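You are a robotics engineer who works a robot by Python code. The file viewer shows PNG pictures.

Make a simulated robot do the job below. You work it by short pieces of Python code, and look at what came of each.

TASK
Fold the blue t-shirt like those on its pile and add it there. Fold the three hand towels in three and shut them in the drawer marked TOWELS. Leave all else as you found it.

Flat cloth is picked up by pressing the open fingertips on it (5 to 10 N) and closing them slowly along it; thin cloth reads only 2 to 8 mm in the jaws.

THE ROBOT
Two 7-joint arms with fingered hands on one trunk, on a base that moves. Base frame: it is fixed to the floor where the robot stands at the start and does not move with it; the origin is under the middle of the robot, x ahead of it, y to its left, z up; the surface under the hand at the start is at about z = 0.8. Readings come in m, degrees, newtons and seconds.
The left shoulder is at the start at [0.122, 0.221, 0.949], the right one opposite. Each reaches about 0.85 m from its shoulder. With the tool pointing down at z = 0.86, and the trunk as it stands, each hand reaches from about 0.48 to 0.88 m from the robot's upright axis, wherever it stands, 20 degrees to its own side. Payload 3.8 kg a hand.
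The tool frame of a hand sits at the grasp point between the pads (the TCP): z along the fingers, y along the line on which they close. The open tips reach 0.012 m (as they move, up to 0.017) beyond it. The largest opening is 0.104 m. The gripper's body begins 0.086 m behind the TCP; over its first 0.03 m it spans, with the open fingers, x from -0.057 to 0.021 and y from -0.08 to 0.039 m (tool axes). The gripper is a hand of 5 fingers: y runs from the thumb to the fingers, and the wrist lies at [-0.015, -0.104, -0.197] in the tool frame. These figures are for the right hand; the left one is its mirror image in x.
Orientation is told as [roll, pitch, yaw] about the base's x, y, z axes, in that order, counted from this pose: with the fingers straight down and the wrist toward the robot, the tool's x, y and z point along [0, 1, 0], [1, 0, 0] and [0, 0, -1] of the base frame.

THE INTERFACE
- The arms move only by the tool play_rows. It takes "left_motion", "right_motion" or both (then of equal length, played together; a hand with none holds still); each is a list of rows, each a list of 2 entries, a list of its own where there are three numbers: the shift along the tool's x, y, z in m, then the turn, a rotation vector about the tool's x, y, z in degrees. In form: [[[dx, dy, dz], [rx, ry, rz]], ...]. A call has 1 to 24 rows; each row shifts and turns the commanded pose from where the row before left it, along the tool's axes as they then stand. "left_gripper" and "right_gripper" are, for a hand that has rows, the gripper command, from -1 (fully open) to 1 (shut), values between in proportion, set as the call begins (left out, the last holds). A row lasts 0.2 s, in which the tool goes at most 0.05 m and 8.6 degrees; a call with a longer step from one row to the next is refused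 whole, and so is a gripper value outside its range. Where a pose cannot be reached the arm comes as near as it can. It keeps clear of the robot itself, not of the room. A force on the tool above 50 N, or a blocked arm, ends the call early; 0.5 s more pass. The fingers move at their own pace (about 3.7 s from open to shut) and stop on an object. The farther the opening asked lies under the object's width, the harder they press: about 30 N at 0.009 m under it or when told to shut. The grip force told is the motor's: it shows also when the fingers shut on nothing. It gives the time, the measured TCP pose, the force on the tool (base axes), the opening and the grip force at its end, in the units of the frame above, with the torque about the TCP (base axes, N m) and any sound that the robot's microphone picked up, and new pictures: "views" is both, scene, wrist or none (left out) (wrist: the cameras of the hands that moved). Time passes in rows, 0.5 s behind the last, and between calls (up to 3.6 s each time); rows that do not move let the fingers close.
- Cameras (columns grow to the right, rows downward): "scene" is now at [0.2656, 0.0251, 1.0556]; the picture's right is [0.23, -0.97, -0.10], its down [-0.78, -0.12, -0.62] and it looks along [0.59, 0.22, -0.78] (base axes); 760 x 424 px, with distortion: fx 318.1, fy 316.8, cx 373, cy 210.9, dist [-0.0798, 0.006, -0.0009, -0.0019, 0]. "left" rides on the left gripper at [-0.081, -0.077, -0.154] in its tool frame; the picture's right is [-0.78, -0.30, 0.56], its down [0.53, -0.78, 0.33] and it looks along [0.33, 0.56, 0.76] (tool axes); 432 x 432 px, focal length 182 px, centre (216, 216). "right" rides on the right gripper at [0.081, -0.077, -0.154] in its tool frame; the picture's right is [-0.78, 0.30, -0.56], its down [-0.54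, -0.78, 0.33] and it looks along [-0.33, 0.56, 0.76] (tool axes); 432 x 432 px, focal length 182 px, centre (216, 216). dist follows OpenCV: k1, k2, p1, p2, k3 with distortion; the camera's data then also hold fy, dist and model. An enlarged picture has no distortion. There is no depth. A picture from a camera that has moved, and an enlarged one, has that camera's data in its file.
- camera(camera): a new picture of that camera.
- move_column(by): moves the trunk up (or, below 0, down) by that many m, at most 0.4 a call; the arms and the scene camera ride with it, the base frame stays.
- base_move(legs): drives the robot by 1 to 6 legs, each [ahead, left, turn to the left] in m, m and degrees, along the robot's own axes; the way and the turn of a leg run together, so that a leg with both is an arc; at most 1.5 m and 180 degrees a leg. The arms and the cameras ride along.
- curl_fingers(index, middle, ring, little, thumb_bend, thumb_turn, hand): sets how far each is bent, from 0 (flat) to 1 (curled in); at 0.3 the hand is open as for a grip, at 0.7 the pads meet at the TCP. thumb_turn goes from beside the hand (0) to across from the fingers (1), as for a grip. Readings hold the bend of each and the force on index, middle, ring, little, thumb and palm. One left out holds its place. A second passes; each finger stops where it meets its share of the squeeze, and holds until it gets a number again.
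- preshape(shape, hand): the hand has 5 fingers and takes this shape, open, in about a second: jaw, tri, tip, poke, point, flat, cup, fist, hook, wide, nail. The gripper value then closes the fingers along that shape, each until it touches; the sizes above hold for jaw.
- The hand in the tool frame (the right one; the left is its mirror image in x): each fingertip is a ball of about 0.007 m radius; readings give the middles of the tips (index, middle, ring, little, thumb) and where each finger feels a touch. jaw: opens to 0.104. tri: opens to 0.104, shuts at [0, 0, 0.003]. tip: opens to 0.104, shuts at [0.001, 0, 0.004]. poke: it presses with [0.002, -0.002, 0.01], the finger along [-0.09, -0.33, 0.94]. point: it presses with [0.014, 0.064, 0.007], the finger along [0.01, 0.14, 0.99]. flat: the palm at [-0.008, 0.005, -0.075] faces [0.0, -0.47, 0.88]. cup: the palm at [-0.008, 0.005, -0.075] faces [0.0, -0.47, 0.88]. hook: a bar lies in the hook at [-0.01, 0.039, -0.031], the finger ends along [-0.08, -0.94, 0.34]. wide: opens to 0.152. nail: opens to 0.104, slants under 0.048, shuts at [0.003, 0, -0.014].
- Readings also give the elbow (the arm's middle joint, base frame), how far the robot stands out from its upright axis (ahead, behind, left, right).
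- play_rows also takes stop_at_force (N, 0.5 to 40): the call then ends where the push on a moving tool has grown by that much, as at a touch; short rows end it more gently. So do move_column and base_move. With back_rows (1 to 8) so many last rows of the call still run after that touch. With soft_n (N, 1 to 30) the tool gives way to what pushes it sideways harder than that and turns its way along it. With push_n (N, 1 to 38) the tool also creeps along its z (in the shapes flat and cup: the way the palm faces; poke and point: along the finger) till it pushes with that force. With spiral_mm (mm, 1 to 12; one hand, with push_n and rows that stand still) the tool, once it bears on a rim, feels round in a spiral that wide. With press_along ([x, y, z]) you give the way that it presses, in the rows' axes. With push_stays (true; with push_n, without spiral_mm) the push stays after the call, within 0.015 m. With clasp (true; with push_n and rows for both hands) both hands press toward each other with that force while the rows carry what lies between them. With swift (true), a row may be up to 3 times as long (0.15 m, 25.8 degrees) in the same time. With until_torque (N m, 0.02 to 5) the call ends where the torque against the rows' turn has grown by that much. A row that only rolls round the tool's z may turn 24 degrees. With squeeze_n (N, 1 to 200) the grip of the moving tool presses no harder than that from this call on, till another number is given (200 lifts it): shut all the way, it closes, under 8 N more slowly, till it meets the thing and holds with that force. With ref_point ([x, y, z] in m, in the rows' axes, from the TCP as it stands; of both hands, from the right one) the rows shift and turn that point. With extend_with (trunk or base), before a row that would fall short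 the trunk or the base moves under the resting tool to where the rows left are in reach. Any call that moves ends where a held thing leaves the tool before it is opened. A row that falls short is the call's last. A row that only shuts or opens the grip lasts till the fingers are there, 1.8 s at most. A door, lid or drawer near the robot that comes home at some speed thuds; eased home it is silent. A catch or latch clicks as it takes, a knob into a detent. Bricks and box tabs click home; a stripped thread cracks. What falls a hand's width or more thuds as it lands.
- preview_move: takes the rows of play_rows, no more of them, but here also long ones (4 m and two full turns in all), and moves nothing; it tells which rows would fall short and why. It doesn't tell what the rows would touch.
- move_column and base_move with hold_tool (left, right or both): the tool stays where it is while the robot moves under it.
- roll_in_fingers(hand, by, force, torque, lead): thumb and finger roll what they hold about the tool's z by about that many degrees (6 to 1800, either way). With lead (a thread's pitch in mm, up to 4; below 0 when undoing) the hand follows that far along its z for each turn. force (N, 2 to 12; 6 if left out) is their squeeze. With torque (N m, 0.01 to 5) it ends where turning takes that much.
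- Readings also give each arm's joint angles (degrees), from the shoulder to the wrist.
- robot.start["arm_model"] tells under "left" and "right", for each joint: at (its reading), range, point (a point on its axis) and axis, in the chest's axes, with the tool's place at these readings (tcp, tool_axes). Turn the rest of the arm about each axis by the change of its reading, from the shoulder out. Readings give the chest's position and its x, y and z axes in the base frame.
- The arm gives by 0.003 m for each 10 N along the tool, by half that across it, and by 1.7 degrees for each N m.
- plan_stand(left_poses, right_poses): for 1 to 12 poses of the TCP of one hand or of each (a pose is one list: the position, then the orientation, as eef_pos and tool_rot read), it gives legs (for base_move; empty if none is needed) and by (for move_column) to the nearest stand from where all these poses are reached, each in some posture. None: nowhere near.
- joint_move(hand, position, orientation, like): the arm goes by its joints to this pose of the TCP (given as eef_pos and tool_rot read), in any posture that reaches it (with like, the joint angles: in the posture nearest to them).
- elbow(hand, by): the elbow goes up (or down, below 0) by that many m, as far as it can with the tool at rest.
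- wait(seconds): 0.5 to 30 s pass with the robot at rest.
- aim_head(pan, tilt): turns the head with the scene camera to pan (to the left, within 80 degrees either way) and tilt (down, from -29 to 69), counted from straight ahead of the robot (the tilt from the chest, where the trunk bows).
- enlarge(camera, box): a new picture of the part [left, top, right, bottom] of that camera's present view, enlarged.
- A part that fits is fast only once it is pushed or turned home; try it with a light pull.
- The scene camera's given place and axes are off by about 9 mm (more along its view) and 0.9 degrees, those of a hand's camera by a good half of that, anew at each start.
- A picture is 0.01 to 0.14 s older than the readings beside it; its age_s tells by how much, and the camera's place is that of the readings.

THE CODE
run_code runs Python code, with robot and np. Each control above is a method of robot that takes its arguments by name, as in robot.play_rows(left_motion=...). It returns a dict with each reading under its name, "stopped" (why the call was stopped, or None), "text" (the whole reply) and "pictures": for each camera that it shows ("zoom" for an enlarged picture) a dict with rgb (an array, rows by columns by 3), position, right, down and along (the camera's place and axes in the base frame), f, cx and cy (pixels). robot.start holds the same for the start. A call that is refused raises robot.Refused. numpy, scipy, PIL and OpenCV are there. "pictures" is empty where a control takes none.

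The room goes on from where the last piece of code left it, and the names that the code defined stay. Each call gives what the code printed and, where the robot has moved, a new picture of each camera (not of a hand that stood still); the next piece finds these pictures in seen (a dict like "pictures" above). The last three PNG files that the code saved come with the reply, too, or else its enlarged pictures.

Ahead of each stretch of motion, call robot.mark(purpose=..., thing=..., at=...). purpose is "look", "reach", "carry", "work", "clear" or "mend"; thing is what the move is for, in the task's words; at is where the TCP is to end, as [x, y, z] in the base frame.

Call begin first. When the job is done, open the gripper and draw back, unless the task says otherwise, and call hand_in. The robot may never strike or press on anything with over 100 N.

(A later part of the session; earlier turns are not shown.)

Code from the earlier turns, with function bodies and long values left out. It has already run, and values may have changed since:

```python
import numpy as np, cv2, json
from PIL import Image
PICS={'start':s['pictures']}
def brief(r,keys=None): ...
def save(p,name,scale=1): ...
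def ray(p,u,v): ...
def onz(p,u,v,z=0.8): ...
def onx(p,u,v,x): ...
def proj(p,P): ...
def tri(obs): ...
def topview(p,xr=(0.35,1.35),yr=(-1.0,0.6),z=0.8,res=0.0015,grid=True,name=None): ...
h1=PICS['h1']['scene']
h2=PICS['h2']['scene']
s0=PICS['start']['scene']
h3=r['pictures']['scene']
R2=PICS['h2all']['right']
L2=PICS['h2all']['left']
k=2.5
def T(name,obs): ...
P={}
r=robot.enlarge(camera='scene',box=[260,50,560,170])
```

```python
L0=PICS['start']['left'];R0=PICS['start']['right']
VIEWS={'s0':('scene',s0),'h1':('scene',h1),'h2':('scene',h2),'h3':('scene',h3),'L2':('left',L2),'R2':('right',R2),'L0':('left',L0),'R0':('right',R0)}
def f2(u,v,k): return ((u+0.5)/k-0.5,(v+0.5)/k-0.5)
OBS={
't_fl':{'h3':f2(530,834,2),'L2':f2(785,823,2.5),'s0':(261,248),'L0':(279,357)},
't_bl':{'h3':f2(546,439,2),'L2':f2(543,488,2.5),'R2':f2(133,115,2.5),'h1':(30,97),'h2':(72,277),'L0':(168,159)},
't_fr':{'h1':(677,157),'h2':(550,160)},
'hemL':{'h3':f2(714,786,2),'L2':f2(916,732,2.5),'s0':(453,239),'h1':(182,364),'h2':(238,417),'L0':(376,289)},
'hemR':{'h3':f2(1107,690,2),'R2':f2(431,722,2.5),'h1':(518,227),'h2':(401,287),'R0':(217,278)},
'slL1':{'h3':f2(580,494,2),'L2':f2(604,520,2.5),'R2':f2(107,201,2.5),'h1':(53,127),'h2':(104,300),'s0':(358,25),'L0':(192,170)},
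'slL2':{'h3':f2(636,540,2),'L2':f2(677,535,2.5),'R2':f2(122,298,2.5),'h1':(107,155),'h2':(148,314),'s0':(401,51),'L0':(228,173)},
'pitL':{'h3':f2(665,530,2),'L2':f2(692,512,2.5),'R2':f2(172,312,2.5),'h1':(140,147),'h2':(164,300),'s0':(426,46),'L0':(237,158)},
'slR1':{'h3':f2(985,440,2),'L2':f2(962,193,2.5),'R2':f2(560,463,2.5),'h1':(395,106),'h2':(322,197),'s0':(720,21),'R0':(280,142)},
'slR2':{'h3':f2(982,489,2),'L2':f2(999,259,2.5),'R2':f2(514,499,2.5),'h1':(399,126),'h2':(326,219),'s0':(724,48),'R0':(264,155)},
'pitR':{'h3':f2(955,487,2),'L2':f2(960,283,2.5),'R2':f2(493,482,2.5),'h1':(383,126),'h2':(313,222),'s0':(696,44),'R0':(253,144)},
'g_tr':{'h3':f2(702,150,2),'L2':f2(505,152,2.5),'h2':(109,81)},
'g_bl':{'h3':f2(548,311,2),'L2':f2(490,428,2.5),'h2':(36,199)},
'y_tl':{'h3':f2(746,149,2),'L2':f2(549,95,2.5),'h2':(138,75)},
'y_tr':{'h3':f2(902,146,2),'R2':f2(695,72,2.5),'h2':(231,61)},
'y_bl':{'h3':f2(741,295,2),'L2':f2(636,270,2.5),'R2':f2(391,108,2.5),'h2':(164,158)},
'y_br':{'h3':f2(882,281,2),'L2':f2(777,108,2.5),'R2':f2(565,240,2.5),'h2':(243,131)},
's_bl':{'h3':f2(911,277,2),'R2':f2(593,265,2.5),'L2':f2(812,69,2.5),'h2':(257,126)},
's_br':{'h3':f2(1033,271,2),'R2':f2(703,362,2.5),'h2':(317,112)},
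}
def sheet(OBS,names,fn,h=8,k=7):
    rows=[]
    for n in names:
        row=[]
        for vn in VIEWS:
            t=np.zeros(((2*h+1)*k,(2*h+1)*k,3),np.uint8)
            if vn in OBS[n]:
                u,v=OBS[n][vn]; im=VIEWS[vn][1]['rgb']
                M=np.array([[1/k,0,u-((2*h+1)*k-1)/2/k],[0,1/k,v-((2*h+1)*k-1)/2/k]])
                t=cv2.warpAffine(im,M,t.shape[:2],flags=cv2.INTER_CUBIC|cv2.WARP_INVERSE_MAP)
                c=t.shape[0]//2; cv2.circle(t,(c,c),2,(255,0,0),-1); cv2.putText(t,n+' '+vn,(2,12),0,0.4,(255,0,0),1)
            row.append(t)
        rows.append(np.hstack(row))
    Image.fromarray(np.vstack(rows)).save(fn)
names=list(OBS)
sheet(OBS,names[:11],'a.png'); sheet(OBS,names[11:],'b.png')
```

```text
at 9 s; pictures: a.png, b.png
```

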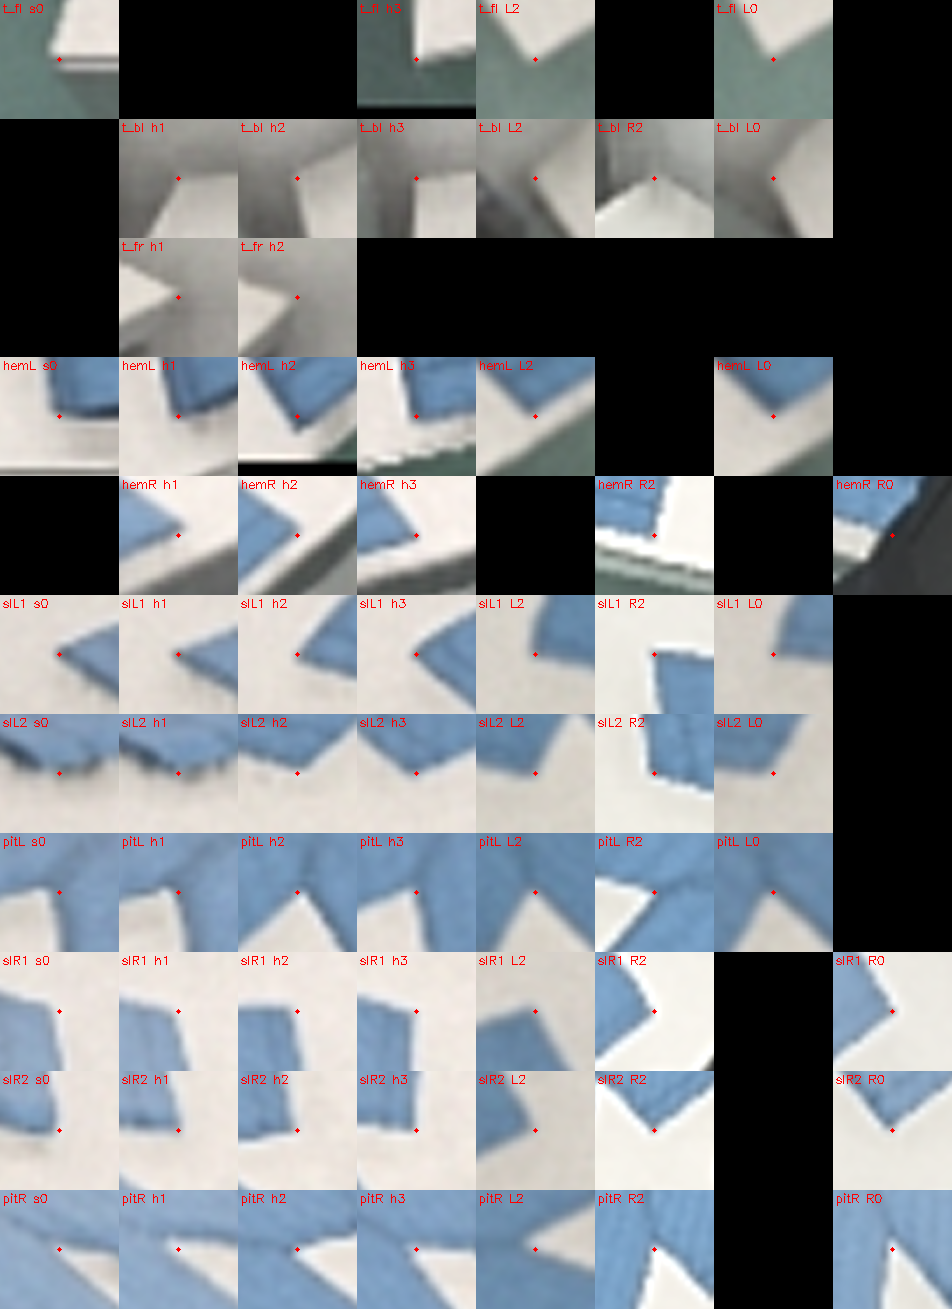

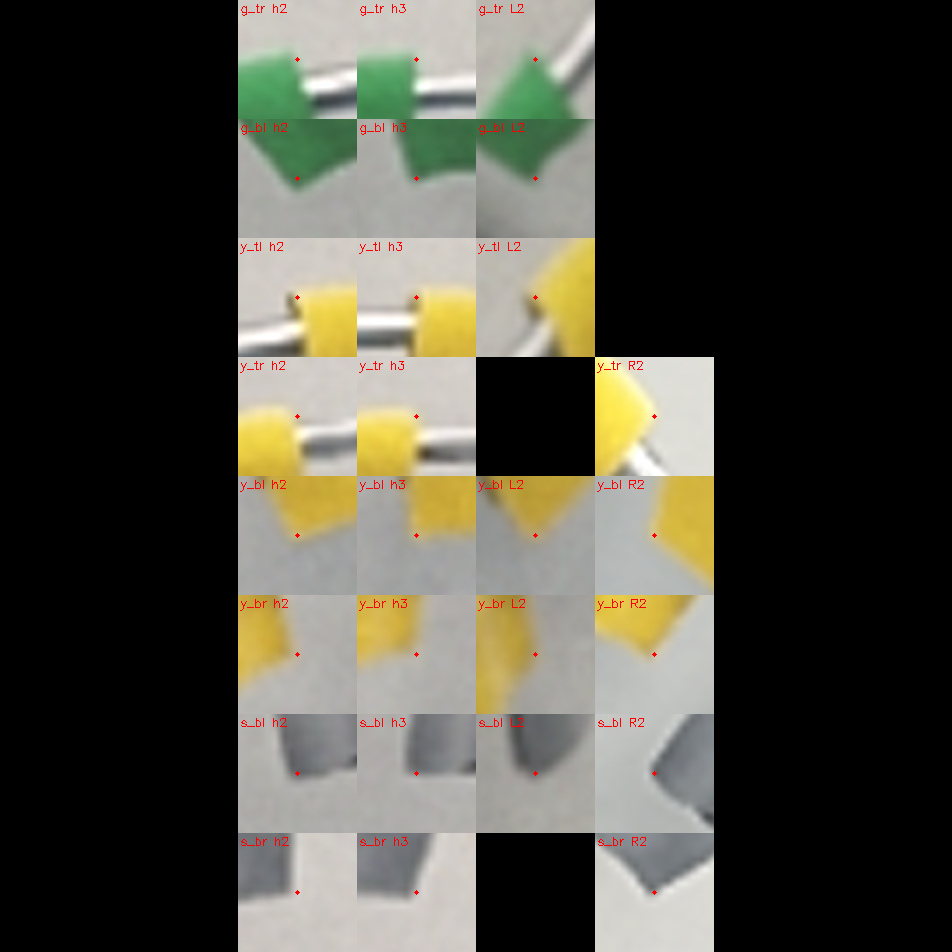

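```python
from scipy.optimize import least_squares
from scipy.spatial.transform import Rotation as Rot
def adj(n,v,du,dv): OBS[n][v]=(OBS[n][v][0]+du,OBS[n][v][1]+dv)
adj('t_fl','s0',-1.3,-0.3);adj('t_fl','h3',0,0.7);adj('t_fl','L0',-0.4,0.3);adj('t_fr','h1',0.3,-0.6);adj('t_fr','h2',-0.7,-0.3)
adj('hemL','s0',-1,-0.5);adj('hemL','h1',-0.5,0);adj('hemL','h2',0,1.8);adj('hemL','h3',-0.3,0.9);adj('hemL','L2',-0.3,-0.3);adj('hemL','L0',0,-0.8)
adj('hemR','h1',1.2,-1);adj('hemR','h2',0.4,-0.3);del OBS['hemR']['R0']
adj('slL1','s0',-0.4,0);adj('slL1','h1',-0.6,0);adj('slL1','L2',-0.5,0);adj('slL1','L0',0.4,0.2);adj('slL1','R2',-0.3,-0.8)
adj('slL2','L0',-0.7,0);adj('pitL','s0',-1.4,-0.6);adj('pitL','h1',-0.8,-0.6);adj('pitL','h2',0.7,0);adj('pitL','h3',-0.3,0)
adj('slR1','s0',-1,-0.5);adj('slR1','h1',-0.4,-0.4);adj('slR1','h2',-0.5,-0.7);adj('slR1','h3',-0.3,-0.4);adj('slR1','L2',-0.4,-0.3)
adj('slR2','s0',-0.4,0.3);adj('slR2','h1',0.5,0.3);adj('slR2','h2',-0.5,0.7);adj('slR2','L2',-0.7,0);adj('slR2','R0',-0.4,0)
adj('pitR','s0',-0.7,0);adj('pitR','h1',-2,-1.5);adj('pitR','h3',-1.4,0);adj('pitR','L2',-2,-1);adj('pitR','R0',0,-1.3)
adj('g_bl','h2',0,1.5);adj('g_tr','h2',-0.4,-0.8);adj('g_tr','h3',-0.3,-0.6);adj('y_br','h2',-0.7,0);adj('y_br','R2',-0.7,0);adj('s_br','h2',-0.8,0);adj('s_br','h3',-0.7,0.5);adj('s_bl','h3',-1.5,0);adj('y_bl','h3',-0.7,0.3)
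CAL={c:np.zeros(6) for c in('scene','left','right')}
def fix(p,cam,cal=None):
    c=(cal or CAL)[cam]
    R=np.array([p['right'],p['down'],p['along']]).T
    U,_,Vt=np.linalg.svd(R);R=U@Vt
    R2_=R@Rot.from_rotvec(c[:3]).as_matrix()
    q=dict(p); q['position']=np.array(p['position'])+R@c[3:]; q['right'],q['down'],q['along']=R2_.T
    return q
names=list(OBS); ontab=names[:11]
X0=np.array([tri([(VIEWS[v][1],*uv) for v,uv in OBS[n].items()])[0] for n in names])
def res(x):
    cal={c:x[6*i:6*i+6] for i,c in enumerate(('scene','left','right'))}
    z0=x[18]; X=x[19:].reshape(-1,3); out=[]
    V={v:fix(p,c,cal) for v,(c,p) in VIEWS.items()}
    for n,Xn in zip(names,X):
        for v,uv in OBS[n].items():
            out+=list((proj(V[v],Xn)[0]-uv)/(0.7 if n in ontab else 1.2))
        if n in ontab: out.append((Xn[2]-z0-(0 if n.startswith('t_') else 0.003))/0.002)
    for c,sa,st in(('scene',0.01,0.006),('left',0.007,0.004),('right',0.007,0.004)):
        out+=list(cal[c][:3]/sa)+list(cal[c][3:]/st)
    return np.array(out)
sol=least_squares(res,np.r_[np.zeros(18),0.8,X0.ravel()],loss='soft_l1')
x=sol.x
for i,c in enumerate(CAL): CAL[c]=x[6*i:6*i+6]; print(c,np.degrees(CAL[c][:3]),CAL[c][3:])
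print('z0',x[18],'rms',np.sqrt(np.mean(sol.fun**2)))
P=dict(zip(names,x[19:].reshape(-1,3)))
d=P['t_fl']-P['t_fr']; print('front edge angle',np.degrees(np.arctan2(-d[0],d[1])),np.linalg.norm(d))
d=P['t_bl']-P['t_fl']; print('side angle',np.degrees(np.arctan2(d[1],d[0])),np.linalg.norm(d))
for n in names: print(n,P[n])
```

```text
scene [ 0.1131  0.8658 -0.2813] [-0.0088  0.0006 -0.0056]
left [ 0.2715 -0.5547  0.3971] [-0.0022  0.0102 -0.0027]
right [-0.3853  0.4027  0.1383] [0.0029 0.0013 0.0012]
z0 0.8000553734096618 rms 0.5749036495540182
front edge angle 10.265853523544255 1.8678573767553197
side angle 10.104542012161088 0.713803543845565
t_fl [0.3922 0.2014 0.8005]
t_bl [1.0949 0.3266 0.8001]
t_fr [ 0.725  -1.6366  0.8003]
hemL [0.4338 0.016  0.8028]
hemR [ 0.5211 -0.4707  0.803 ]
slL1 [0.931  0.2381 0.8025]
slL2 [0.8152 0.1323 0.8025]
pitL [0.8394 0.09   0.8029]
slR1 [ 1.062  -0.5073  0.8041]
slR2 [ 0.9184 -0.4483  0.8035]
pitR [ 0.9278 -0.4005  0.8025]
g_tr [0.9999 0.0203 1.3342]
g_bl [0.9599 0.2466 1.1201]
y_tl [ 1.0158 -0.0408  1.3328]
y_tr [ 1.0446 -0.2651  1.3354]
y_bl [ 1.0059 -0.0342  1.1238]
y_br [ 1.0489 -0.2588  1.1334]
s_bl [ 1.0585 -0.3069  1.1347]
s_br [ 1.1111 -0.5382  1.1252]
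at 9 s; pictures: none, as the robot has not moved
```

```python
TH=np.radians(10.2)
RT=np.array([[np.cos(TH),-np.sin(TH),0],[np.sin(TH),np.cos(TH),0],[0,0,1]])
O=np.array([P['t_fl'][0],P['t_fl'][1],0.0])
def toT(X): return (np.array(X,float)-O)@RT      # a (into table), b (left), z
def toB(A): return np.array(A,float)@RT.T+O
for n in names: print(n,toT(P[n]))
print('robot',toT([0.0037,0.0009,0]))
def tv(p,cam='scene',ar=(-0.1,0.78),br=(-1.2,0.1),z=0.803,res=0.0012,name=None,grid=True,pts=None):
    q=fix(p,cam)
    xs=np.arange(ar[1],ar[0],-res); ys=np.arange(br[1],br[0],-res)
    X,Y=np.meshgrid(xs,ys,indexing='ij')
    uv=proj(q,toB(np.stack([X.ravel(),Y.ravel(),np.full(X.size,z)],1))).astype(np.float32)
    im=np.ascontiguousarray(cv2.remap(p['rgb'],uv[:,0].reshape(X.shape),uv[:,1].reshape(X.shape),cv2.INTER_CUBIC))
    if grid:
        ov=im.copy()
        for x in np.arange(np.ceil(ar[0]*20)/20,ar[1],0.05):
            r_=int(round((ar[1]-x)/res)); major=abs(x*10-round(x*10))<0.01
            cv2.line(ov,(0,r_),(im.shape[1],r_),(255,0,0) if major else (255,255,0),1)
            if major:
                for I in(im,ov): cv2.putText(I,f"{x:.1f}",(2,r_-2),0,0.45,(255,0,0),1)
        for y in np.arange(np.ceil(br[0]*20)/20,br[1],0.05):
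            c=int(round((br[1]-y)/res)); major=abs(y*10-round(y*10))<0.01
            cv2.line(ov,(c,0),(c,im.shape[0]),(255,0,0) if major else (255,255,0),1)
            if major:
                for I in(im,ov): cv2.putText(I,f"{y:.1f}",(c+2,12),0,0.45,(255,0,0),1)
        im=cv2.addWeighted(im,0.75,ov,0.25,0)
    for pt in (pts or []):
        cv2.circle(im,(int((br[1]-pt[1])/res),int((ar[1]-pt[0])/res)),4,(255,0,255),-1)
    if name: Image.fromarray(im).save(name)
    return im
tv(h3,name='a.png')
zp=fix(PICS['z_pile'],'scene');zp2=fix(PICS['z_pile2'],'scene');R2f=fix(R2,'right');L2f=fix(L2,'left');h1f=fix(h1,'scene');s0f=fix(s0,'scene');h2f=fix(h2,'scene');h3f=fix(h3,'scene')
X,e=tri([(zp,388,360),(zp2,300,360),(R2f,*f2(483,683,2.5)),(h1f,512,189)]);print('pile near-left top',toT(X),e)
X,e=tri([(zp,152,205),(zp2,72,98),(R2f,*f2(514,527,2.5)),(h1f,420,126)]);print('pile far-left top',toT(X),e)
X,e=tri([(zp,613,177),(zp2,675,269),(h1f,582,163)]);print('pile near-right top',toT(X),e)
for z in (0.825,0.835):
  print(z,[toT(onz(zp2,u,v,z)) for u,v in[(300,360),(72,98),(385,42),(675,269),(462,90),(626,210)]])
print('bottom',[toT(onz(zp2,u,v,0.803)) for u,v in[(275,363),(643,302)]])
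# base outline
for z in(0.1,0.2,0.3):
    print('base',z,[onz(L2f,*f2(u,v,2.5),z)[:2] for u,v in[(868,915),(895,875),(950,850),(1070,828),(920,1020)]],[onz(R2f,*f2(u,v,2.5),z)[:2] for u,v in[(0,806),(85,835),(128,885),(0,1035)]])
# handle
X,e=tri([(s0f,386,323),(L2f,*f2(893,790,2.5)),(fix(L0,'left'),361,331)]);print('handle L',toT(X),e)
X,e=tri([(s0f,502,323),(L2f,*f2(984,735,2.5)),(fix(L0,'left'),425,292)]);print('handle R',toT(X),e)
X,e=tri([(s0f,369,270),(h3f,*f2(637,832,2))]);print('label',toT(X),e)
X,e=tri([(s0f,526,268),(h3f,*f2(787,800,2)),(h1f,280,360)]);print('label R',toT(X),e)
```

```text
t_fl [0.     0.     0.8005]
t_bl [ 0.7138 -0.0012  0.8001]
t_fr [ 0.0021 -1.8679  0.8003]
hemL [ 0.0082 -0.1899  0.8028]
hemR [ 0.0079 -0.6843  0.803 ]
slL1 [ 0.5368 -0.0592  0.8025]
slL2 [ 0.4041 -0.1429  0.8025]
pitL [ 0.4204 -0.1888  0.8029]
slR1 [ 0.5337 -0.8161  0.8041]
slR2 [ 0.4028 -0.7326  0.8035]
pitR [ 0.4205 -0.6872  0.8025]
g_tr [ 0.566  -0.2859  1.3342]
g_bl [ 0.5668 -0.0561  1.1201]
y_tl [ 0.5709 -0.3488  1.3328]
y_tr [ 0.5595 -0.5747  1.3354]
y_bl [ 0.5624 -0.3406  1.1238]
y_br [ 0.5649 -0.5692  1.1334]
s_bl [ 0.5658 -0.6183  1.1347]
s_br [ 0.5766 -0.8552  1.1252]
robot [-0.4178 -0.1285  0.    ]
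pile near-left top [ 0.0719 -0.7382  0.8247] [0.0006, 0.0007, 0.0003, 0.0004]
pile far-left top [ 0.3306 -0.729   0.8354] [0.0006, 0.0017, 0.0014, 0.001]
pile near-right top [ 0.0773 -1.0519  0.8327] [0.0012, 0.0008, 0.0018]
0.825 [array([ 0.0716, -0.7388,  0.825 ]), array([ 0.3432, -0.7399,  0.825 ]), array([ 0.3534, -1.0636,  0.825 ]), array([ 0.0813, -1.063 ,  0.825 ]), array([ 0.2821, -1.0769,  0.825 ]), array([ 0.1365, -1.0831,  0.825 ])]
0.835 [array([ 0.0657, -0.7298,  0.835 ]), array([ 0.3332, -0.7309,  0.835 ]), array([ 0.3432, -1.0498,  0.835 ]), array([ 0.0752, -1.0491,  0.835 ]), array([ 0.2729, -1.0628,  0.835 ]), array([ 0.1296, -1.0689,  0.835 ])]
bottom [array([ 0.0863, -0.7399,  0.803 ]), array([ 0.0746, -1.0401,  0.803 ])]
base 0.1 [array([0.1542, 0.2782]), array([0.2049, 0.1853]), array([0.2193, 0.0634]), array([ 0.2019, -0.1389]), array([-0.0118,  0.2908])] [array([ 0.213 , -0.0269]), array([ 0.2066, -0.1699]), array([ 0.1539, -0.2849]), array([-0.0596, -0.2488])]
base 0.2 [array([0.1738, 0.2622]), array([0.221 , 0.1758]), array([0.2344, 0.0624]), array([ 0.2182, -0.1257]), array([0.0195, 0.2739])] [array([ 0.2278, -0.0432]), array([ 0.222 , -0.1755]), array([ 0.1732, -0.2818]), array([-0.0243, -0.2485])]
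base 0.3 [array([0.1934, 0.2461]), array([0.2371, 0.1663]), array([0.2494, 0.0615]), array([ 0.2345, -0.1124]), array([0.0508, 0.2569])] [array([ 0.2427, -0.0595]), array([ 0.2373, -0.181 ]), array([ 0.1925, -0.2788]), array([ 0.011 , -0.2481])]
handle L [-0.0342 -0.1234  0.6861] [0.0019, 0.0011, 0.0019]
handle R [-0.0338 -0.2539  0.687 ] [0.0024, 0.0005, 0.0023]
label [ 0.006  -0.104   0.7429] [0.0006, 0.0006]
label R [ 0.0001 -0.2722  0.7541] [0.0014, 0.0007, 0.0012]
at 9 s; pictures: a.png
```

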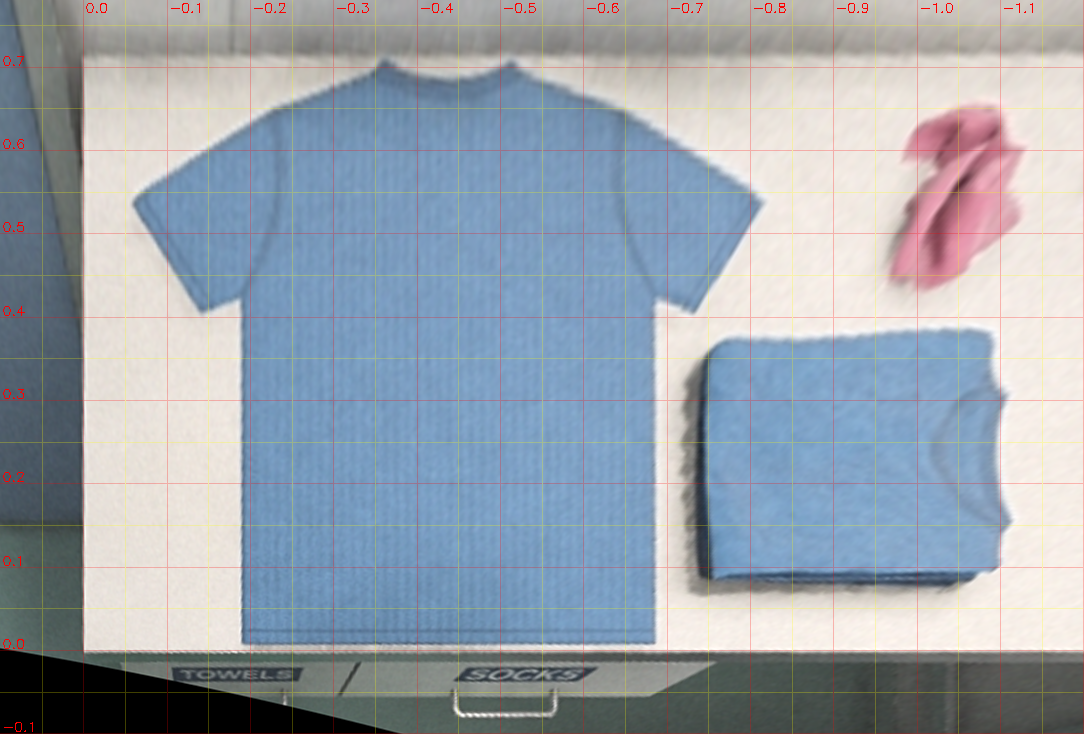

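```python
import time
X,e=tri([(h2f,497,398),(R2f,*f2(413,893,2.5))]);print('cart wheel',toT(X),e)
X,e=tri([(h1f,738,350),(h2f,540,330),(R2f,*f2(475,1055,2.5))]);print('cart switch',toT(X),e)
X,e=tri([(h1f,644,368),(h2f,497,344),(R2f,*f2(415,955,2.5))]);print('cart corner',toT(X),e)
print('left rack legs',toT(onz(s0f,155,213,0)),toT(onz(s0f,80,357,0)),toT(onz(s0f,73,369,0)),'table leg',toT(onz(s0f,366,376,0)))
AM=robot.start['arm_model']
R0T=np.array([[0,1,0],[1,0,0],[0,0,-1]],float).T
def rpy2R(r): return Rot.from_euler('xyz',r,degrees=True).as_matrix()@R0T
def R2rpy(R): return Rot.from_matrix(R@R0T.T).as_euler('xyz',degrees=True)
def rod(ax,t):
    K=np.array([[0,-ax[2],ax[1]],[ax[2],0,-ax[0]],[-ax[1],ax[0],0]]); return np.eye(3)+np.sin(t)*K+(1-np.cos(t))*K@K
ARM={}
for h in('left','right'):
    m=AM[h]; ax=np.array(m['axis']); ax/=np.linalg.norm(ax,axis=1)[:,None]
    Rt=np.array(m['tool_axes']).T; U,_,Vt=np.linalg.svd(Rt)
    ARM[h]=dict(at=np.array(m['at']),rng=np.array(m['range']),pt=np.array(m['point']),ax=ax,tcp=np.array(m['tcp']),R=U@Vt)
def fk(h,q):
    m=ARM[h]; R=np.eye(3); t=np.zeros(3); pts=[];axs=[]
    for i in range(7):
        pts.append(R@m['pt'][i]+t); axs.append(R@m['ax'][i])
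        Ri=rod(m['ax'][i],np.radians(q[i]-m['at'][i])); t=t+R@(m['pt'][i]-Ri@m['pt'][i]); R=R@Ri
    return R@m['tcp']+t,R@m['R'],np.array(pts),np.array(axs)
def chest(r): return np.array(r['chest position']),np.array(r['chest axes']).T
r=robot.camera(camera='scene'); print(list(r.keys()))
c,Rc=np.array([-0.0277,0,1.3406]),np.array([[1.0,0,-0.0069],[0,1,0],[0.0069,0,1]]).T
p,R,pts,_=fk('left',[95.2,34.2,-57.6,93.3,63.9,-102.9,48.6]);print(c+Rc@p,R2rpy(Rc@R),c+Rc@pts[3])
p,R,pts,_=fk('right',[65.4,66.6,-37.2,108.2,-111.7,89.8,-149.4]);print(c+Rc@p,R2rpy(Rc@R),c+Rc@pts[3])
print(fk('left',np.zeros(7)))
def poseB(A,yaw=0,pitch=0,roll=0):
    return list(toB(A))+list(R2rpy(RT@rpy2R([roll,pitch,yaw])))
for a in(0.45,0.55,0.62,0.68,0.75):
    try:
        r=robot.plan_stand(left_poses=[poseB([a,-0.3,0.81])],right_poses=[poseB([a,-0.57,0.81])]); print(a,r['text'])
    except Exception as e: print(a,e)
```

```text
cart wheel [-0.3273 -1.0699 -0.0183] [0.003, 0.003]
cart switch [-0.3386 -0.8575  0.7641] [0.0028, 0.0033, 0.0031]
cart corner [-0.2665 -0.7982  0.6706] [0.0054, 0.0074, 0.0032]
left rack legs [0.686  1.0246 0.    ] [0.0218 1.0159 0.    ] [-0.0212  1.0206  0.    ] table leg [ 0.0285 -0.0248  0.    ]
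['stopped', 'text', 'taken', 'pictures']
[0.5197 0.1254 1.3704] [-0.1466 -0.1168  0.0358] [0.2652 0.3647 1.3777]
[ 0.4894 -0.3217  1.2779] [-0.1846 -0.1782  0.3463] [ 0.1419 -0.4819  1.306 ]
(array([ 0.0046,  0.2063, -0.8404]), array([[-0.    ,  0.7989, -0.6015],
       [ 1.    , -0.    , -0.    ],
       [-0.    , -0.6015, -0.7989]]), array([[ 0.0396,  0.1521,  0.0001],
       [ 0.0396,  0.2211,  0.0001],
       [ 0.0396,  0.2212, -0.0876],
       [ 0.0693,  0.2212, -0.292 ],
       [ 0.0398,  0.2212, -0.397 ],
       [ 0.0399,  0.2212, -0.62  ],
       [ 0.0399,  0.2212, -0.675 ]]), array([[ 0.    , -1.    ,  0.    ],
       [ 1.    ,  0.    ,  0.0003],
       [-0.0003, -0.0001,  1.    ],
       [ 0.    , -1.    ,  0.    ],
       [-0.0003,  0.0001,  1.    ],
       [ 0.    , -1.    ,  0.0001],
       [-0.0004,  0.0001,  1.    ]]))
0.45 legs: [[0.225, -0.225, 0.0], [0.0, 0.0, 15.0]]
by: -0.4
0.55 legs: [[0.225, -0.225, 0.0], [0.0, 0.0, 15.0]]
by: -0.4
0.62 legs: None
by: None
0.68 legs: None
by: None
0.75 legs: None
by: None
at 9 s; pictures: scene
```

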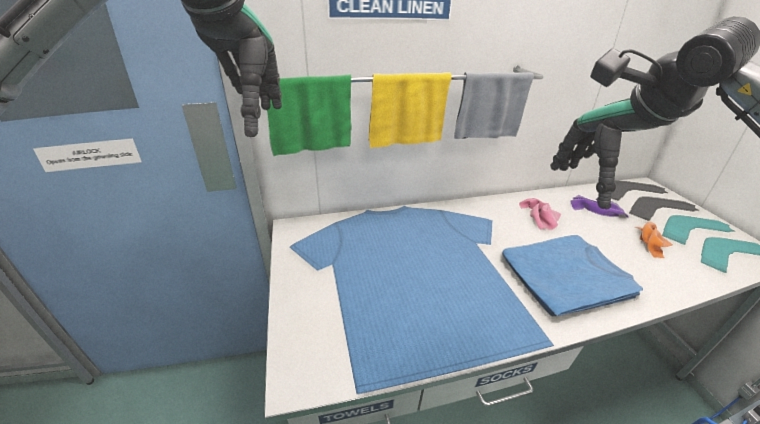

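```python
BC=-0.437
def legs2stand(legs,start=(0.0037,0.0009,-0.2)):
    x,y,h=start
    for a,l,t in legs:
        c,s_=np.cos(np.radians(h)),np.sin(np.radians(h)); x+=a*c-l*s_; y+=a*s_+l*c; h+=t
    A=toT([x,y,0]); return np.round([A[0],A[1],h-10.2],3)
def ps(L=None,R=None):
    kw={}
    if L: kw['left_poses']=[poseB(*p) for p in L]
    if R: kw['right_poses']=[poseB(*p) for p in R]
    t=time.time(); r=robot.plan_stand(**kw)
    return (None if r['legs'] is None else (legs2stand(r['legs']),r['by'])),round(time.time()-t,1)
# left fold
for yh in(90,45,-45,-90):
  for ys in(-58,-30):
    print('L',yh,ys,ps([([0.48,BC+0.31,0.81],ys),([0.48,BC+0.135,0.97],ys),([0.48,BC-0.04,0.82],ys)],[([0.03,BC+0.225,0.81],yh),([0.03,BC+0.045,0.82],yh)]))
for yh in(-90,-45,45):
  for ys in(58,30):
    print('R',yh,ys,ps([([0.03,BC-0.225,0.81],yh),([0.03,BC-0.045,0.82],yh)],[([0.48,BC-0.31,0.81],ys),([0.48,BC-0.135,0.97],ys),([0.48,BC+0.04,0.82],ys)]))
```

```text
L 90 -58 ((array([ -0.284,  -0.229, -40.4  ]), -0.3), 0.9)
L 90 -30 ((array([ -0.297,  -0.303, -40.4  ]), -0.3), 0.9)
L 45 -58 ((array([ -0.27 ,  -0.156, -70.4  ]), -0.2), 0.9)
L 45 -30 ((array([ -0.284,  -0.229, -70.4  ]), -0.2), 0.6)
L -45 -58 (None, 0.6)
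L -45 -30 ((array([   0.12 ,    0.307, -100.4  ]), -0.3), 1.4)
L -90 -58 ((array([   0.046,    0.32 , -100.4  ]), -0.4), 1.2)
L -90 -30 ((array([   0.12 ,    0.307, -100.4  ]), -0.3), 0.6)
R -90 58 ((array([-0.264, -0.538, 19.6  ]), -0.3), 0.6)
R -90 30 ((array([-0.264, -0.538, 19.6  ]), -0.3), 0.7)
R -45 58 (None, 0.6)
R -45 30 (None, 0.8)
R 45 58 (None, 0.6)
R 45 30 (None, 0.6)
at 9 s; pictures: scene
```

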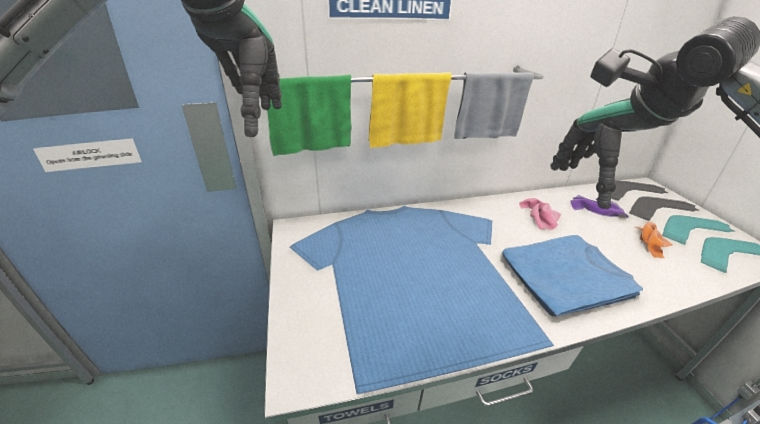

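```python
robot.mark(purpose="look",thing="the floor and cart beside the table",at=[0.49,-0.32,1.28])
r=robot.aim_head(pan=-50,tilt=62)
PICS['h4']=r['pictures']; h4=r['pictures']['scene']; h4f=fix(h4,'scene')
save(h4,'a.png',2)
im=Image.fromarray(h1['rgb'][200:424,600:760]).resize((800,1120),Image.LANCZOS); im.save('b.png')
im=Image.fromarray(h2['rgb'][200:424,470:680]).resize((1050,1120),Image.LANCZOS); im.save('c.png')
```

```text
at 11 s; pictures: scene, a.png, b.png, c.png
```

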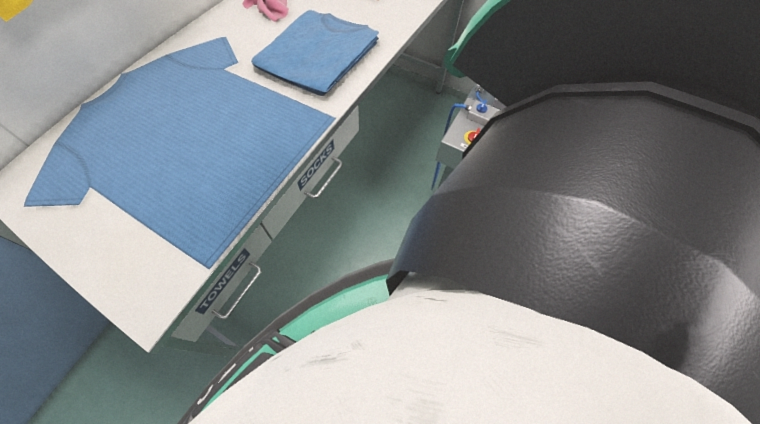

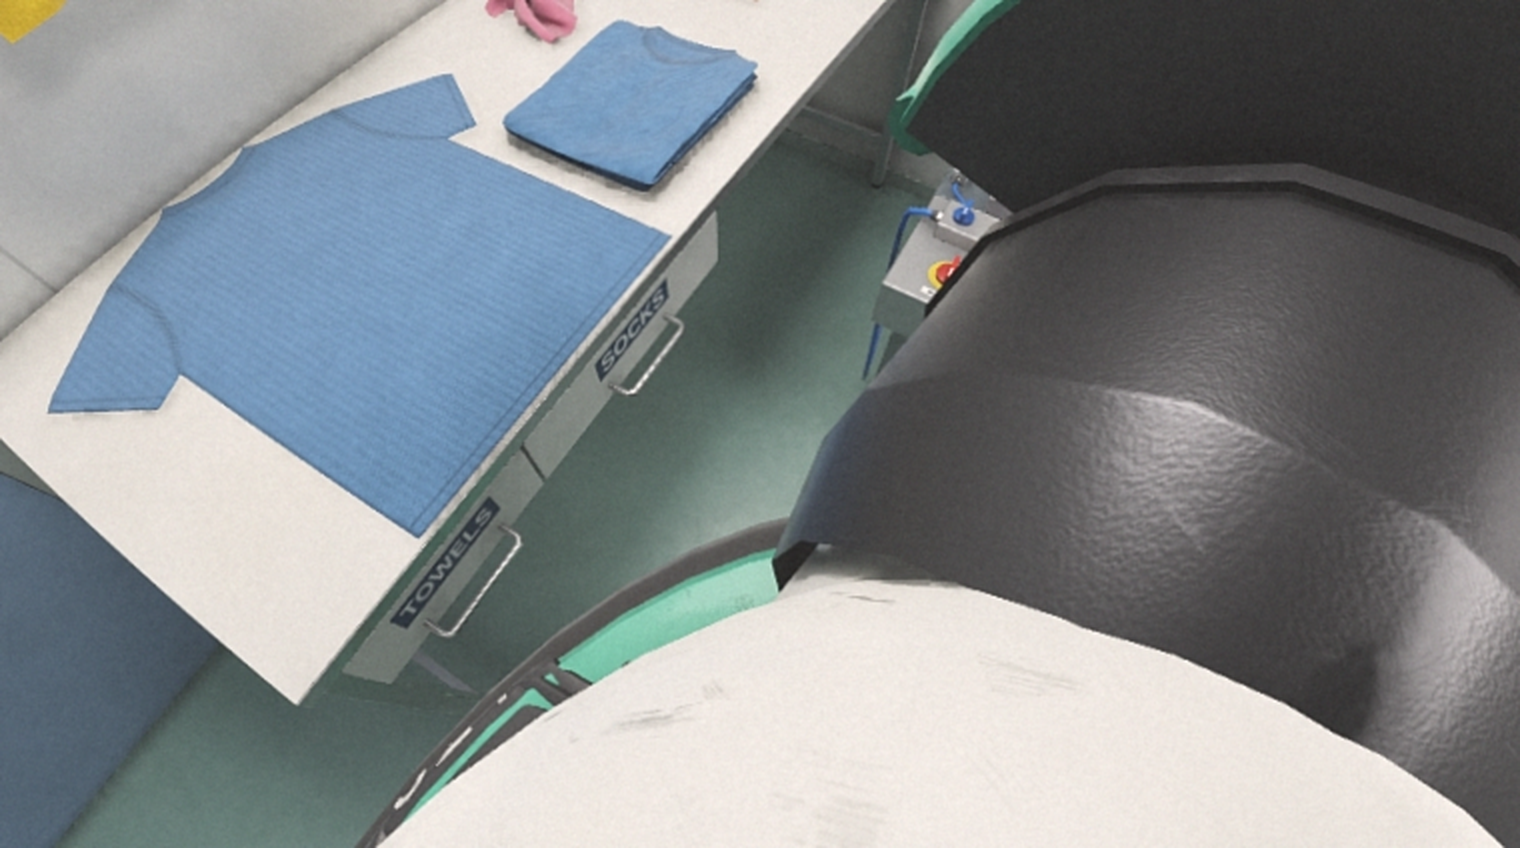

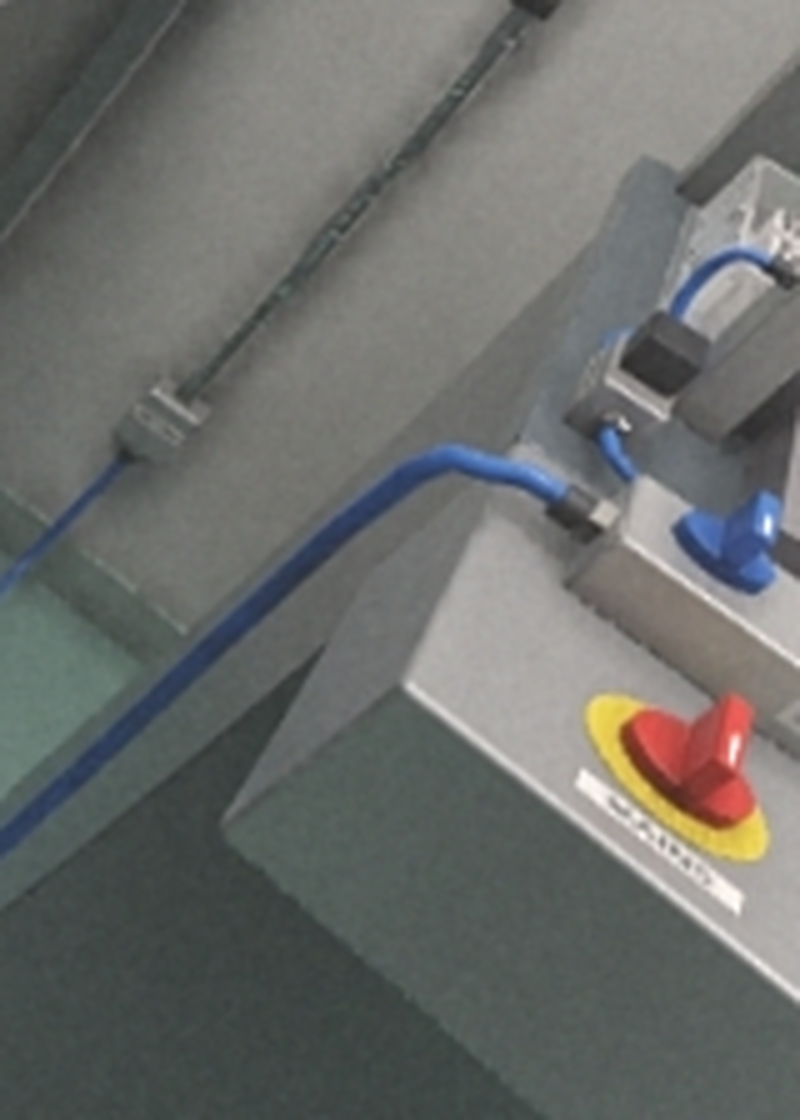

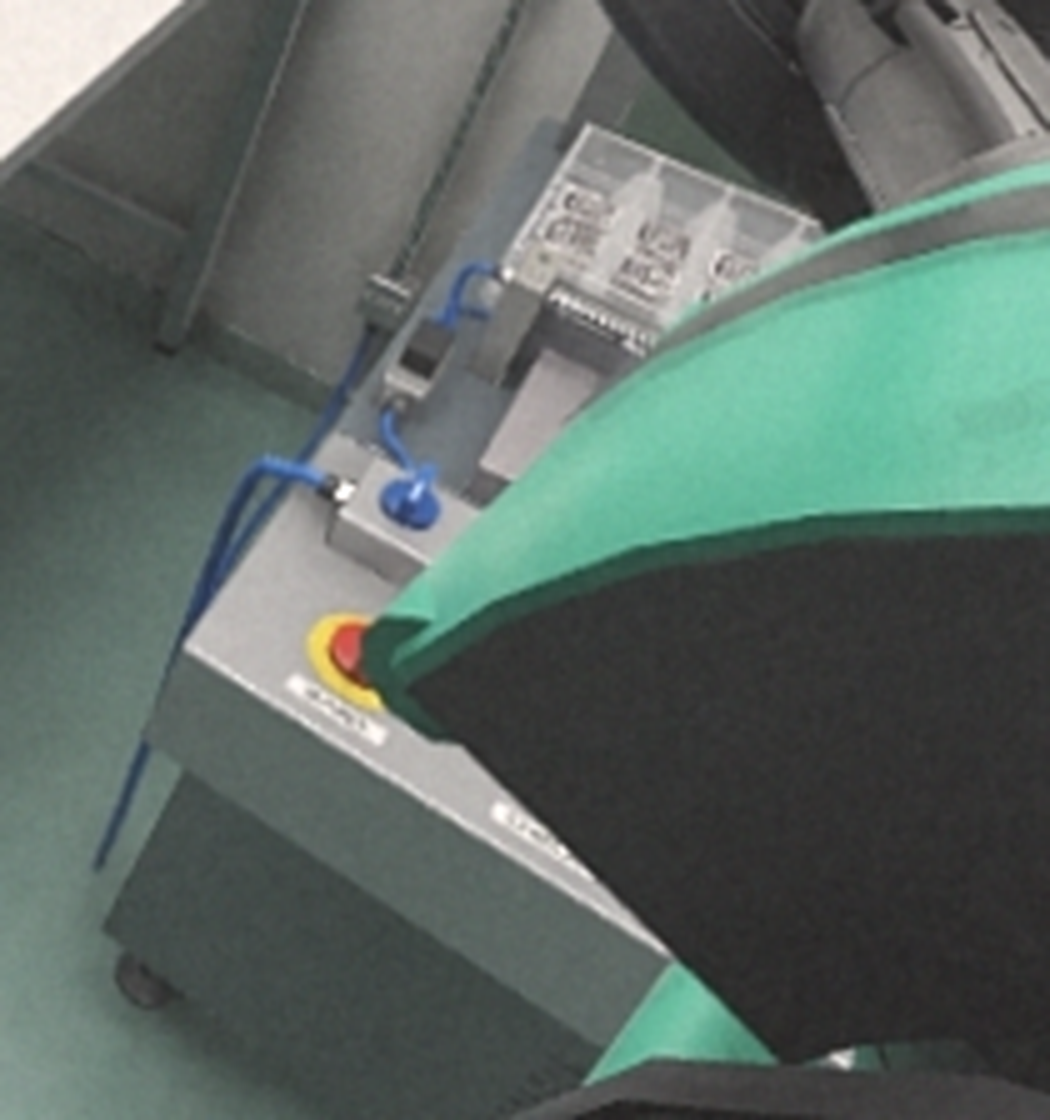

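```python
def c1(u,v): return (600+(u+0.5)/5-0.5,200+(v+0.5)/5-0.5)
def c2(u,v): return (470+(u+0.5)/5-0.5,200+(v+0.5)/5-0.5)
for n,ob in {'console top corner':[(h1f,*c1(408,685)),(h2f,*c2(185,648)),(R2f,*f2(440,977,2.5))],
 'console low corner':[(h1f,*c1(224,825)),(h2f,*c2(140,740)),(R2f,*f2(415,955,2.5))],
 'hose top':[(h1f,*c1(450,458)),(h2f,*c2(262,465))],
 'blue knob':[(h1f,*c1(765,505)),(h2f,*c2(422,475)),(R2f,*f2(555,1052,2.5))],
 'deck far corner':[(h1f,*c1(645,155)),(h2f,*c2(540,115))],
 'acryl':[(h1f,*c1(762,157)),(h2f,*c2(588,125))],
 'body low corner':[(h2f,*c2(105,928)),(R2f,*f2(418,882,2.5))],
 'hose low':[(h1f,545,404),(h2f,*c2(97,868)),(R2f,*f2(440,862,2.5))]}.items():
    X,e=tri(ob); print(n,toT(X),e)
# analytic-ish IK by swivel
def trunk(h):  # h: column height relative to start (0..0.35); guess, linear
    t=h/0.35
    return np.array([0.082+(-0.0314-0.082)*t,0,0.9646+0.376*t]),23.4*(1-t)+0.4*t
def chestT(stand,h):
    c,bow=trunk(h); Rz=Rot.from_euler('z',stand[2],degrees=True).as_matrix()
    return np.array([stand[0],stand[1],0])+Rz@c, Rz@Rot.from_euler('y',bow,degrees=True).as_matrix()
Z0={h:fk(h,np.zeros(7)) for h in ARM}
for h in ARM: print(h,np.round(Z0[h][3],2).tolist(),Z0[h][1].T@(Z0[h][2][5]-Z0[h][0]))
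```

```text
console top corner [-0.2675 -0.799   0.7551] [0.001, 0.0015, 0.0012]
console low corner [-0.2675 -0.7965  0.6712] [0.0025, 0.0011, 0.0019]
hose top [-0.2459 -0.9506  0.7576] [0.0007, 0.0007]
blue knob [-0.3228 -0.9478  0.8111] [0.0018, 0.0029, 0.0024]
deck far corner [-0.2646 -1.4689  0.7525] [0.0018, 0.0018]
acryl [-0.3004 -1.4028  0.7991] [0.0005, 0.0005]
body low corner [-0.2805 -1.018   0.1205] [0.0008, 0.0008]
hose low [-0.2422 -1.0839  0.0865] [0.0026, 0.0032, 0.0018]
left [[0.0, -1.0, 0.0], [1.0, 0.0, 0.0], [-0.0, -0.0, 1.0], [0.0, -1.0, 0.0], [-0.0, 0.0, 1.0], [0.0, -1.0, 0.0], [-0.0, 0.0, 1.0]] [ 0.0149 -0.1044 -0.1973]
right [[0.0, -1.0, 0.0], [-1.0, 0.0, -0.0], [0.0, 0.0, -1.0], [0.0, -1.0, -0.0], [0.0, 0.0, -1.0], [0.0, -1.0, -0.0], [0.0, 0.0, -1.0]] [-0.015  -0.1044 -0.1973]
at 11 s; pictures: none, as the robot has not moved
```

```python
SW=np.radians(np.arange(-180,180,4.0))
def Ry_(t):
    c,s_=np.cos(t),np.sin(t); return np.array([[c,0,s_],[0,1,0],[-s_,0,c]])
E_=np.array([0.0297,0,-0.292]);F_=np.array([-0.0294,0,-0.328])
Q4=np.radians(np.linspace(11,144,300)); D4=np.array([np.linalg.norm(E_+Ry_(-t)@F_) for t in Q4])
def segd(Pn,a,b):
    ab=b-a; t=np.clip(((Pn-a)@ab)/(ab@ab),0,1); return np.linalg.norm(Pn-(a+t[...,None]*ab),axis=-1)
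def ik(h,p,R):
    "p,R in chest frame -> q (n,7), elbow (n,3), wrist, dist"
    sg=1 if h=='left' else -1
    S=np.array([0.0396,sg*0.2211,0]); W=p+R@np.array([sg*0.015,-0.1044,-0.1973])
    d=np.linalg.norm(W-S)
    if d>D4[0] or d<D4[-1]: return None,None,W,d
    q4=np.interp(-d,-D4,Q4); w0=E_+Ry_(-q4)@F_; u0=w0/np.linalg.norm(w0); u=(W-S)/d
    v0=np.array([0,1.,0]); B0=np.stack([u0,v0,np.cross(u0,v0)],1)
    n1=np.cross(u,[0,0,1.]); n1/=np.linalg.norm(n1); n2=np.cross(u,n1)
    v=np.cos(SW)[:,None]*n1+np.sin(SW)[:,None]*n2
    B=np.stack([np.tile(u,(len(SW),1)),v,np.cross(u,v)],2); Ru=B@B0.T
    e=Rot.from_matrix(Ru).as_euler('YXZ',degrees=True)
    ea=np.stack([-e[:,0],sg*e[:,1],sg*e[:,2]],1); eb=np.stack([ea[:,0]+180,180-ea[:,1],ea[:,2]+180],1)
    Rw=np.transpose(Ru@Ry_(-q4),(0,2,1))@(R@Z0[h][1].T)
    w=Rot.from_matrix(Rw).as_euler('ZYZ',degrees=True)
    wa=np.stack([sg*w[:,0],-w[:,1],sg*w[:,2]],1); wb=np.stack([wa[:,0]+180,-wa[:,1],wa[:,2]+180],1)
    qs=[np.c_[a,np.full(len(SW),np.degrees(q4)),b] for a in(ea,eb) for b in(wa,wb)]
    q=(np.vstack(qs)+180)%360-180
    return q,np.tile(S+Ru@E_,(4,1)),W,d
import warnings; warnings.filterwarnings('ignore')
def RotT(yaw=0,pitch=0,roll=0): return rpy2R([roll,pitch,yaw])
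def best(h,A,R,stand,hh,branch=None,ch=None):
    c,Rc=ch or chestT(stand,hh); p=Rc.T@(np.array(A)-c); Rl=Rc.T@R
    q,E,W,d=ik(h,p,Rl)
    if q is None: return -100-abs(d-0.4)*100,None,d
    rng=ARM[h]['rng']; m=np.minimum(q-rng[:,0],rng[:,1]-q); m[:,3]=np.minimum(m[:,3]*1.5,99); m=m.min(1)
    Ew=E@Rc.T+c
    m=np.minimum(m,(Ew[:,2]-0.88)*400+np.where(Ew[:,0]<-0.12,30,0))
    m=np.minimum(m,(0.62-d)*1000)
    # rough body clearance
    ts=np.linspace(0,1,5)[None,:,None]; fa=E[:,None]*(1-ts)+W*ts
    hp=np.array([W,(W+p)/2,p,p+Rl@np.array([-0.081 if h=='left' else 0.081,-0.077,-0.154])])
    cl=np.minimum(segd(fa,np.array([0,0,-0.3]),np.array([0.02,0,0.0])).min(1)-0.17,np.linalg.norm(fa-[0.06,0,0.16],axis=-1).min(1)-0.15)
    cl=np.minimum(cl,min(segd(hp,np.array([0,0,-0.3]),np.array([0.02,0,0.0])).min()-0.17,np.linalg.norm(hp-[0.06,0,0.16],axis=-1).min()-0.15))
    m=np.minimum(m,cl*400)
    if branch is not None: m=np.where(np.sign(q[:,5])==branch,m,-999)
    i=np.argmax(m); return m[i],(np.round(q[i]),Ew[i]),d
print(best('left',toT([0.5198,0.1251,1.0205]),RT.T@rpy2R([0,0,0]),[-0.4178,-0.1285,-10.4],0))
def search(L,R,aa,bb,hd,hs,top=6):
    out=[]
    for a in aa:
      for b in bb:
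        for t in hd:
          for hh in hs:
            ms=[];ok=True
            for h,ps_ in(('left',L),('right',R)):
                for p in ps_:
                    m=best(h,p[0],RotT(*p[1:]),(a,b,t),hh)[0]; ms.append(round(float(m)))
                    if m<-5: ok=False;break
                if not ok: break
            if ok: out.append((min(ms),round(a,3),round(b,3),t,hh,ms))
    out.sort(key=lambda o:-o[0])
    for o in out[:top]: print('  ',o)
    return out
t=time.time()
for yh in(90,0,-45):
    print('left fold, hem yaw',yh)
    search([([0.48,BC+0.31,0.81],-58),([0.48,BC+0.135,0.97],-58),([0.48,BC-0.04,0.82],-58)],[([0.03,BC+0.225,0.81],yh),([0.03,BC+0.045,0.82],yh)],[-0.27],np.arange(-0.45,0.2,0.05),[0,-15,-30,-45,-60],[0,0.06,0.12,0.18,0.24])
print(time.time()-t)
```

```text
(np.float64(17.665362740068943), (array([148.,  47., -81., 110.,  91., -97.,  63.]), array([-0.0519,  0.227 ,  1.0785])), np.float64(0.4056605638872874))
left fold, hem yaw 90
   (23, -0.27, np.float64(-0.15), -45, 0.12, [62, 51, 23, 23, 49])
   (23, -0.27, np.float64(-0.05), -60, 0.06, [37, 43, 34, 23, 33])
   (20, -0.27, np.float64(-0.2), -45, 0.18, [64, 58, 20, 22, 44])
   (18, -0.27, np.float64(-0.1), -60, 0.12, [37, 51, 43, 18, 30])
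   (17, -0.27, np.float64(-0.1), -60, 0.06, [35, 46, 54, 17, 32])
   (16, -0.27, np.float64(-0.2), -45, 0.12, [50, 50, 49, 16, 46])
left fold, hem yaw 0
   (15, -0.27, np.float64(-0.1), -60, 0.18, [50, 59, 15, 22, 46])
   (14, -0.27, np.float64(-0.05), -60, 0.12, [43, 50, 14, 19, 47])
   (13, -0.27, np.float64(-0.15), -60, 0.18, [46, 55, 41, 13, 41])
   (10, -0.27, np.float64(-0.1), -60, 0.12, [37, 51, 43, 10, 40])
   (9, -0.27, np.float64(-0.2), -60, 0.24, [52, 55, 30, 9, 37])
   (8, -0.27, np.float64(-0.3), -30, 0.18, [48, 57, 12, 8, 16])
left fold, hem yaw -45
   (12, -0.27, np.float64(-0.05), -60, 0.12, [43, 50, 14, 12, 38])
   (11, -0.27, np.float64(-0.1), -60, 0.18, [50, 59, 15, 11, 34])
   (7, -0.27, np.float64(-0.15), -60, 0.24, [55, 63, 7, 7, 31])
   (5, -0.27, np.float64(-0.1), -60, 0.12, [37, 51, 43, 5, 32])
   (4, -0.27, np.float64(-0.15), -60, 0.18, [46, 55, 41, 4, 28])
   (3, -0.27, np.float64(-0.2), -45, 0.18, [64, 58, 20, 3, 27])
7.062968492507935
at 11 s; pictures: none, as the robot has not moved
```

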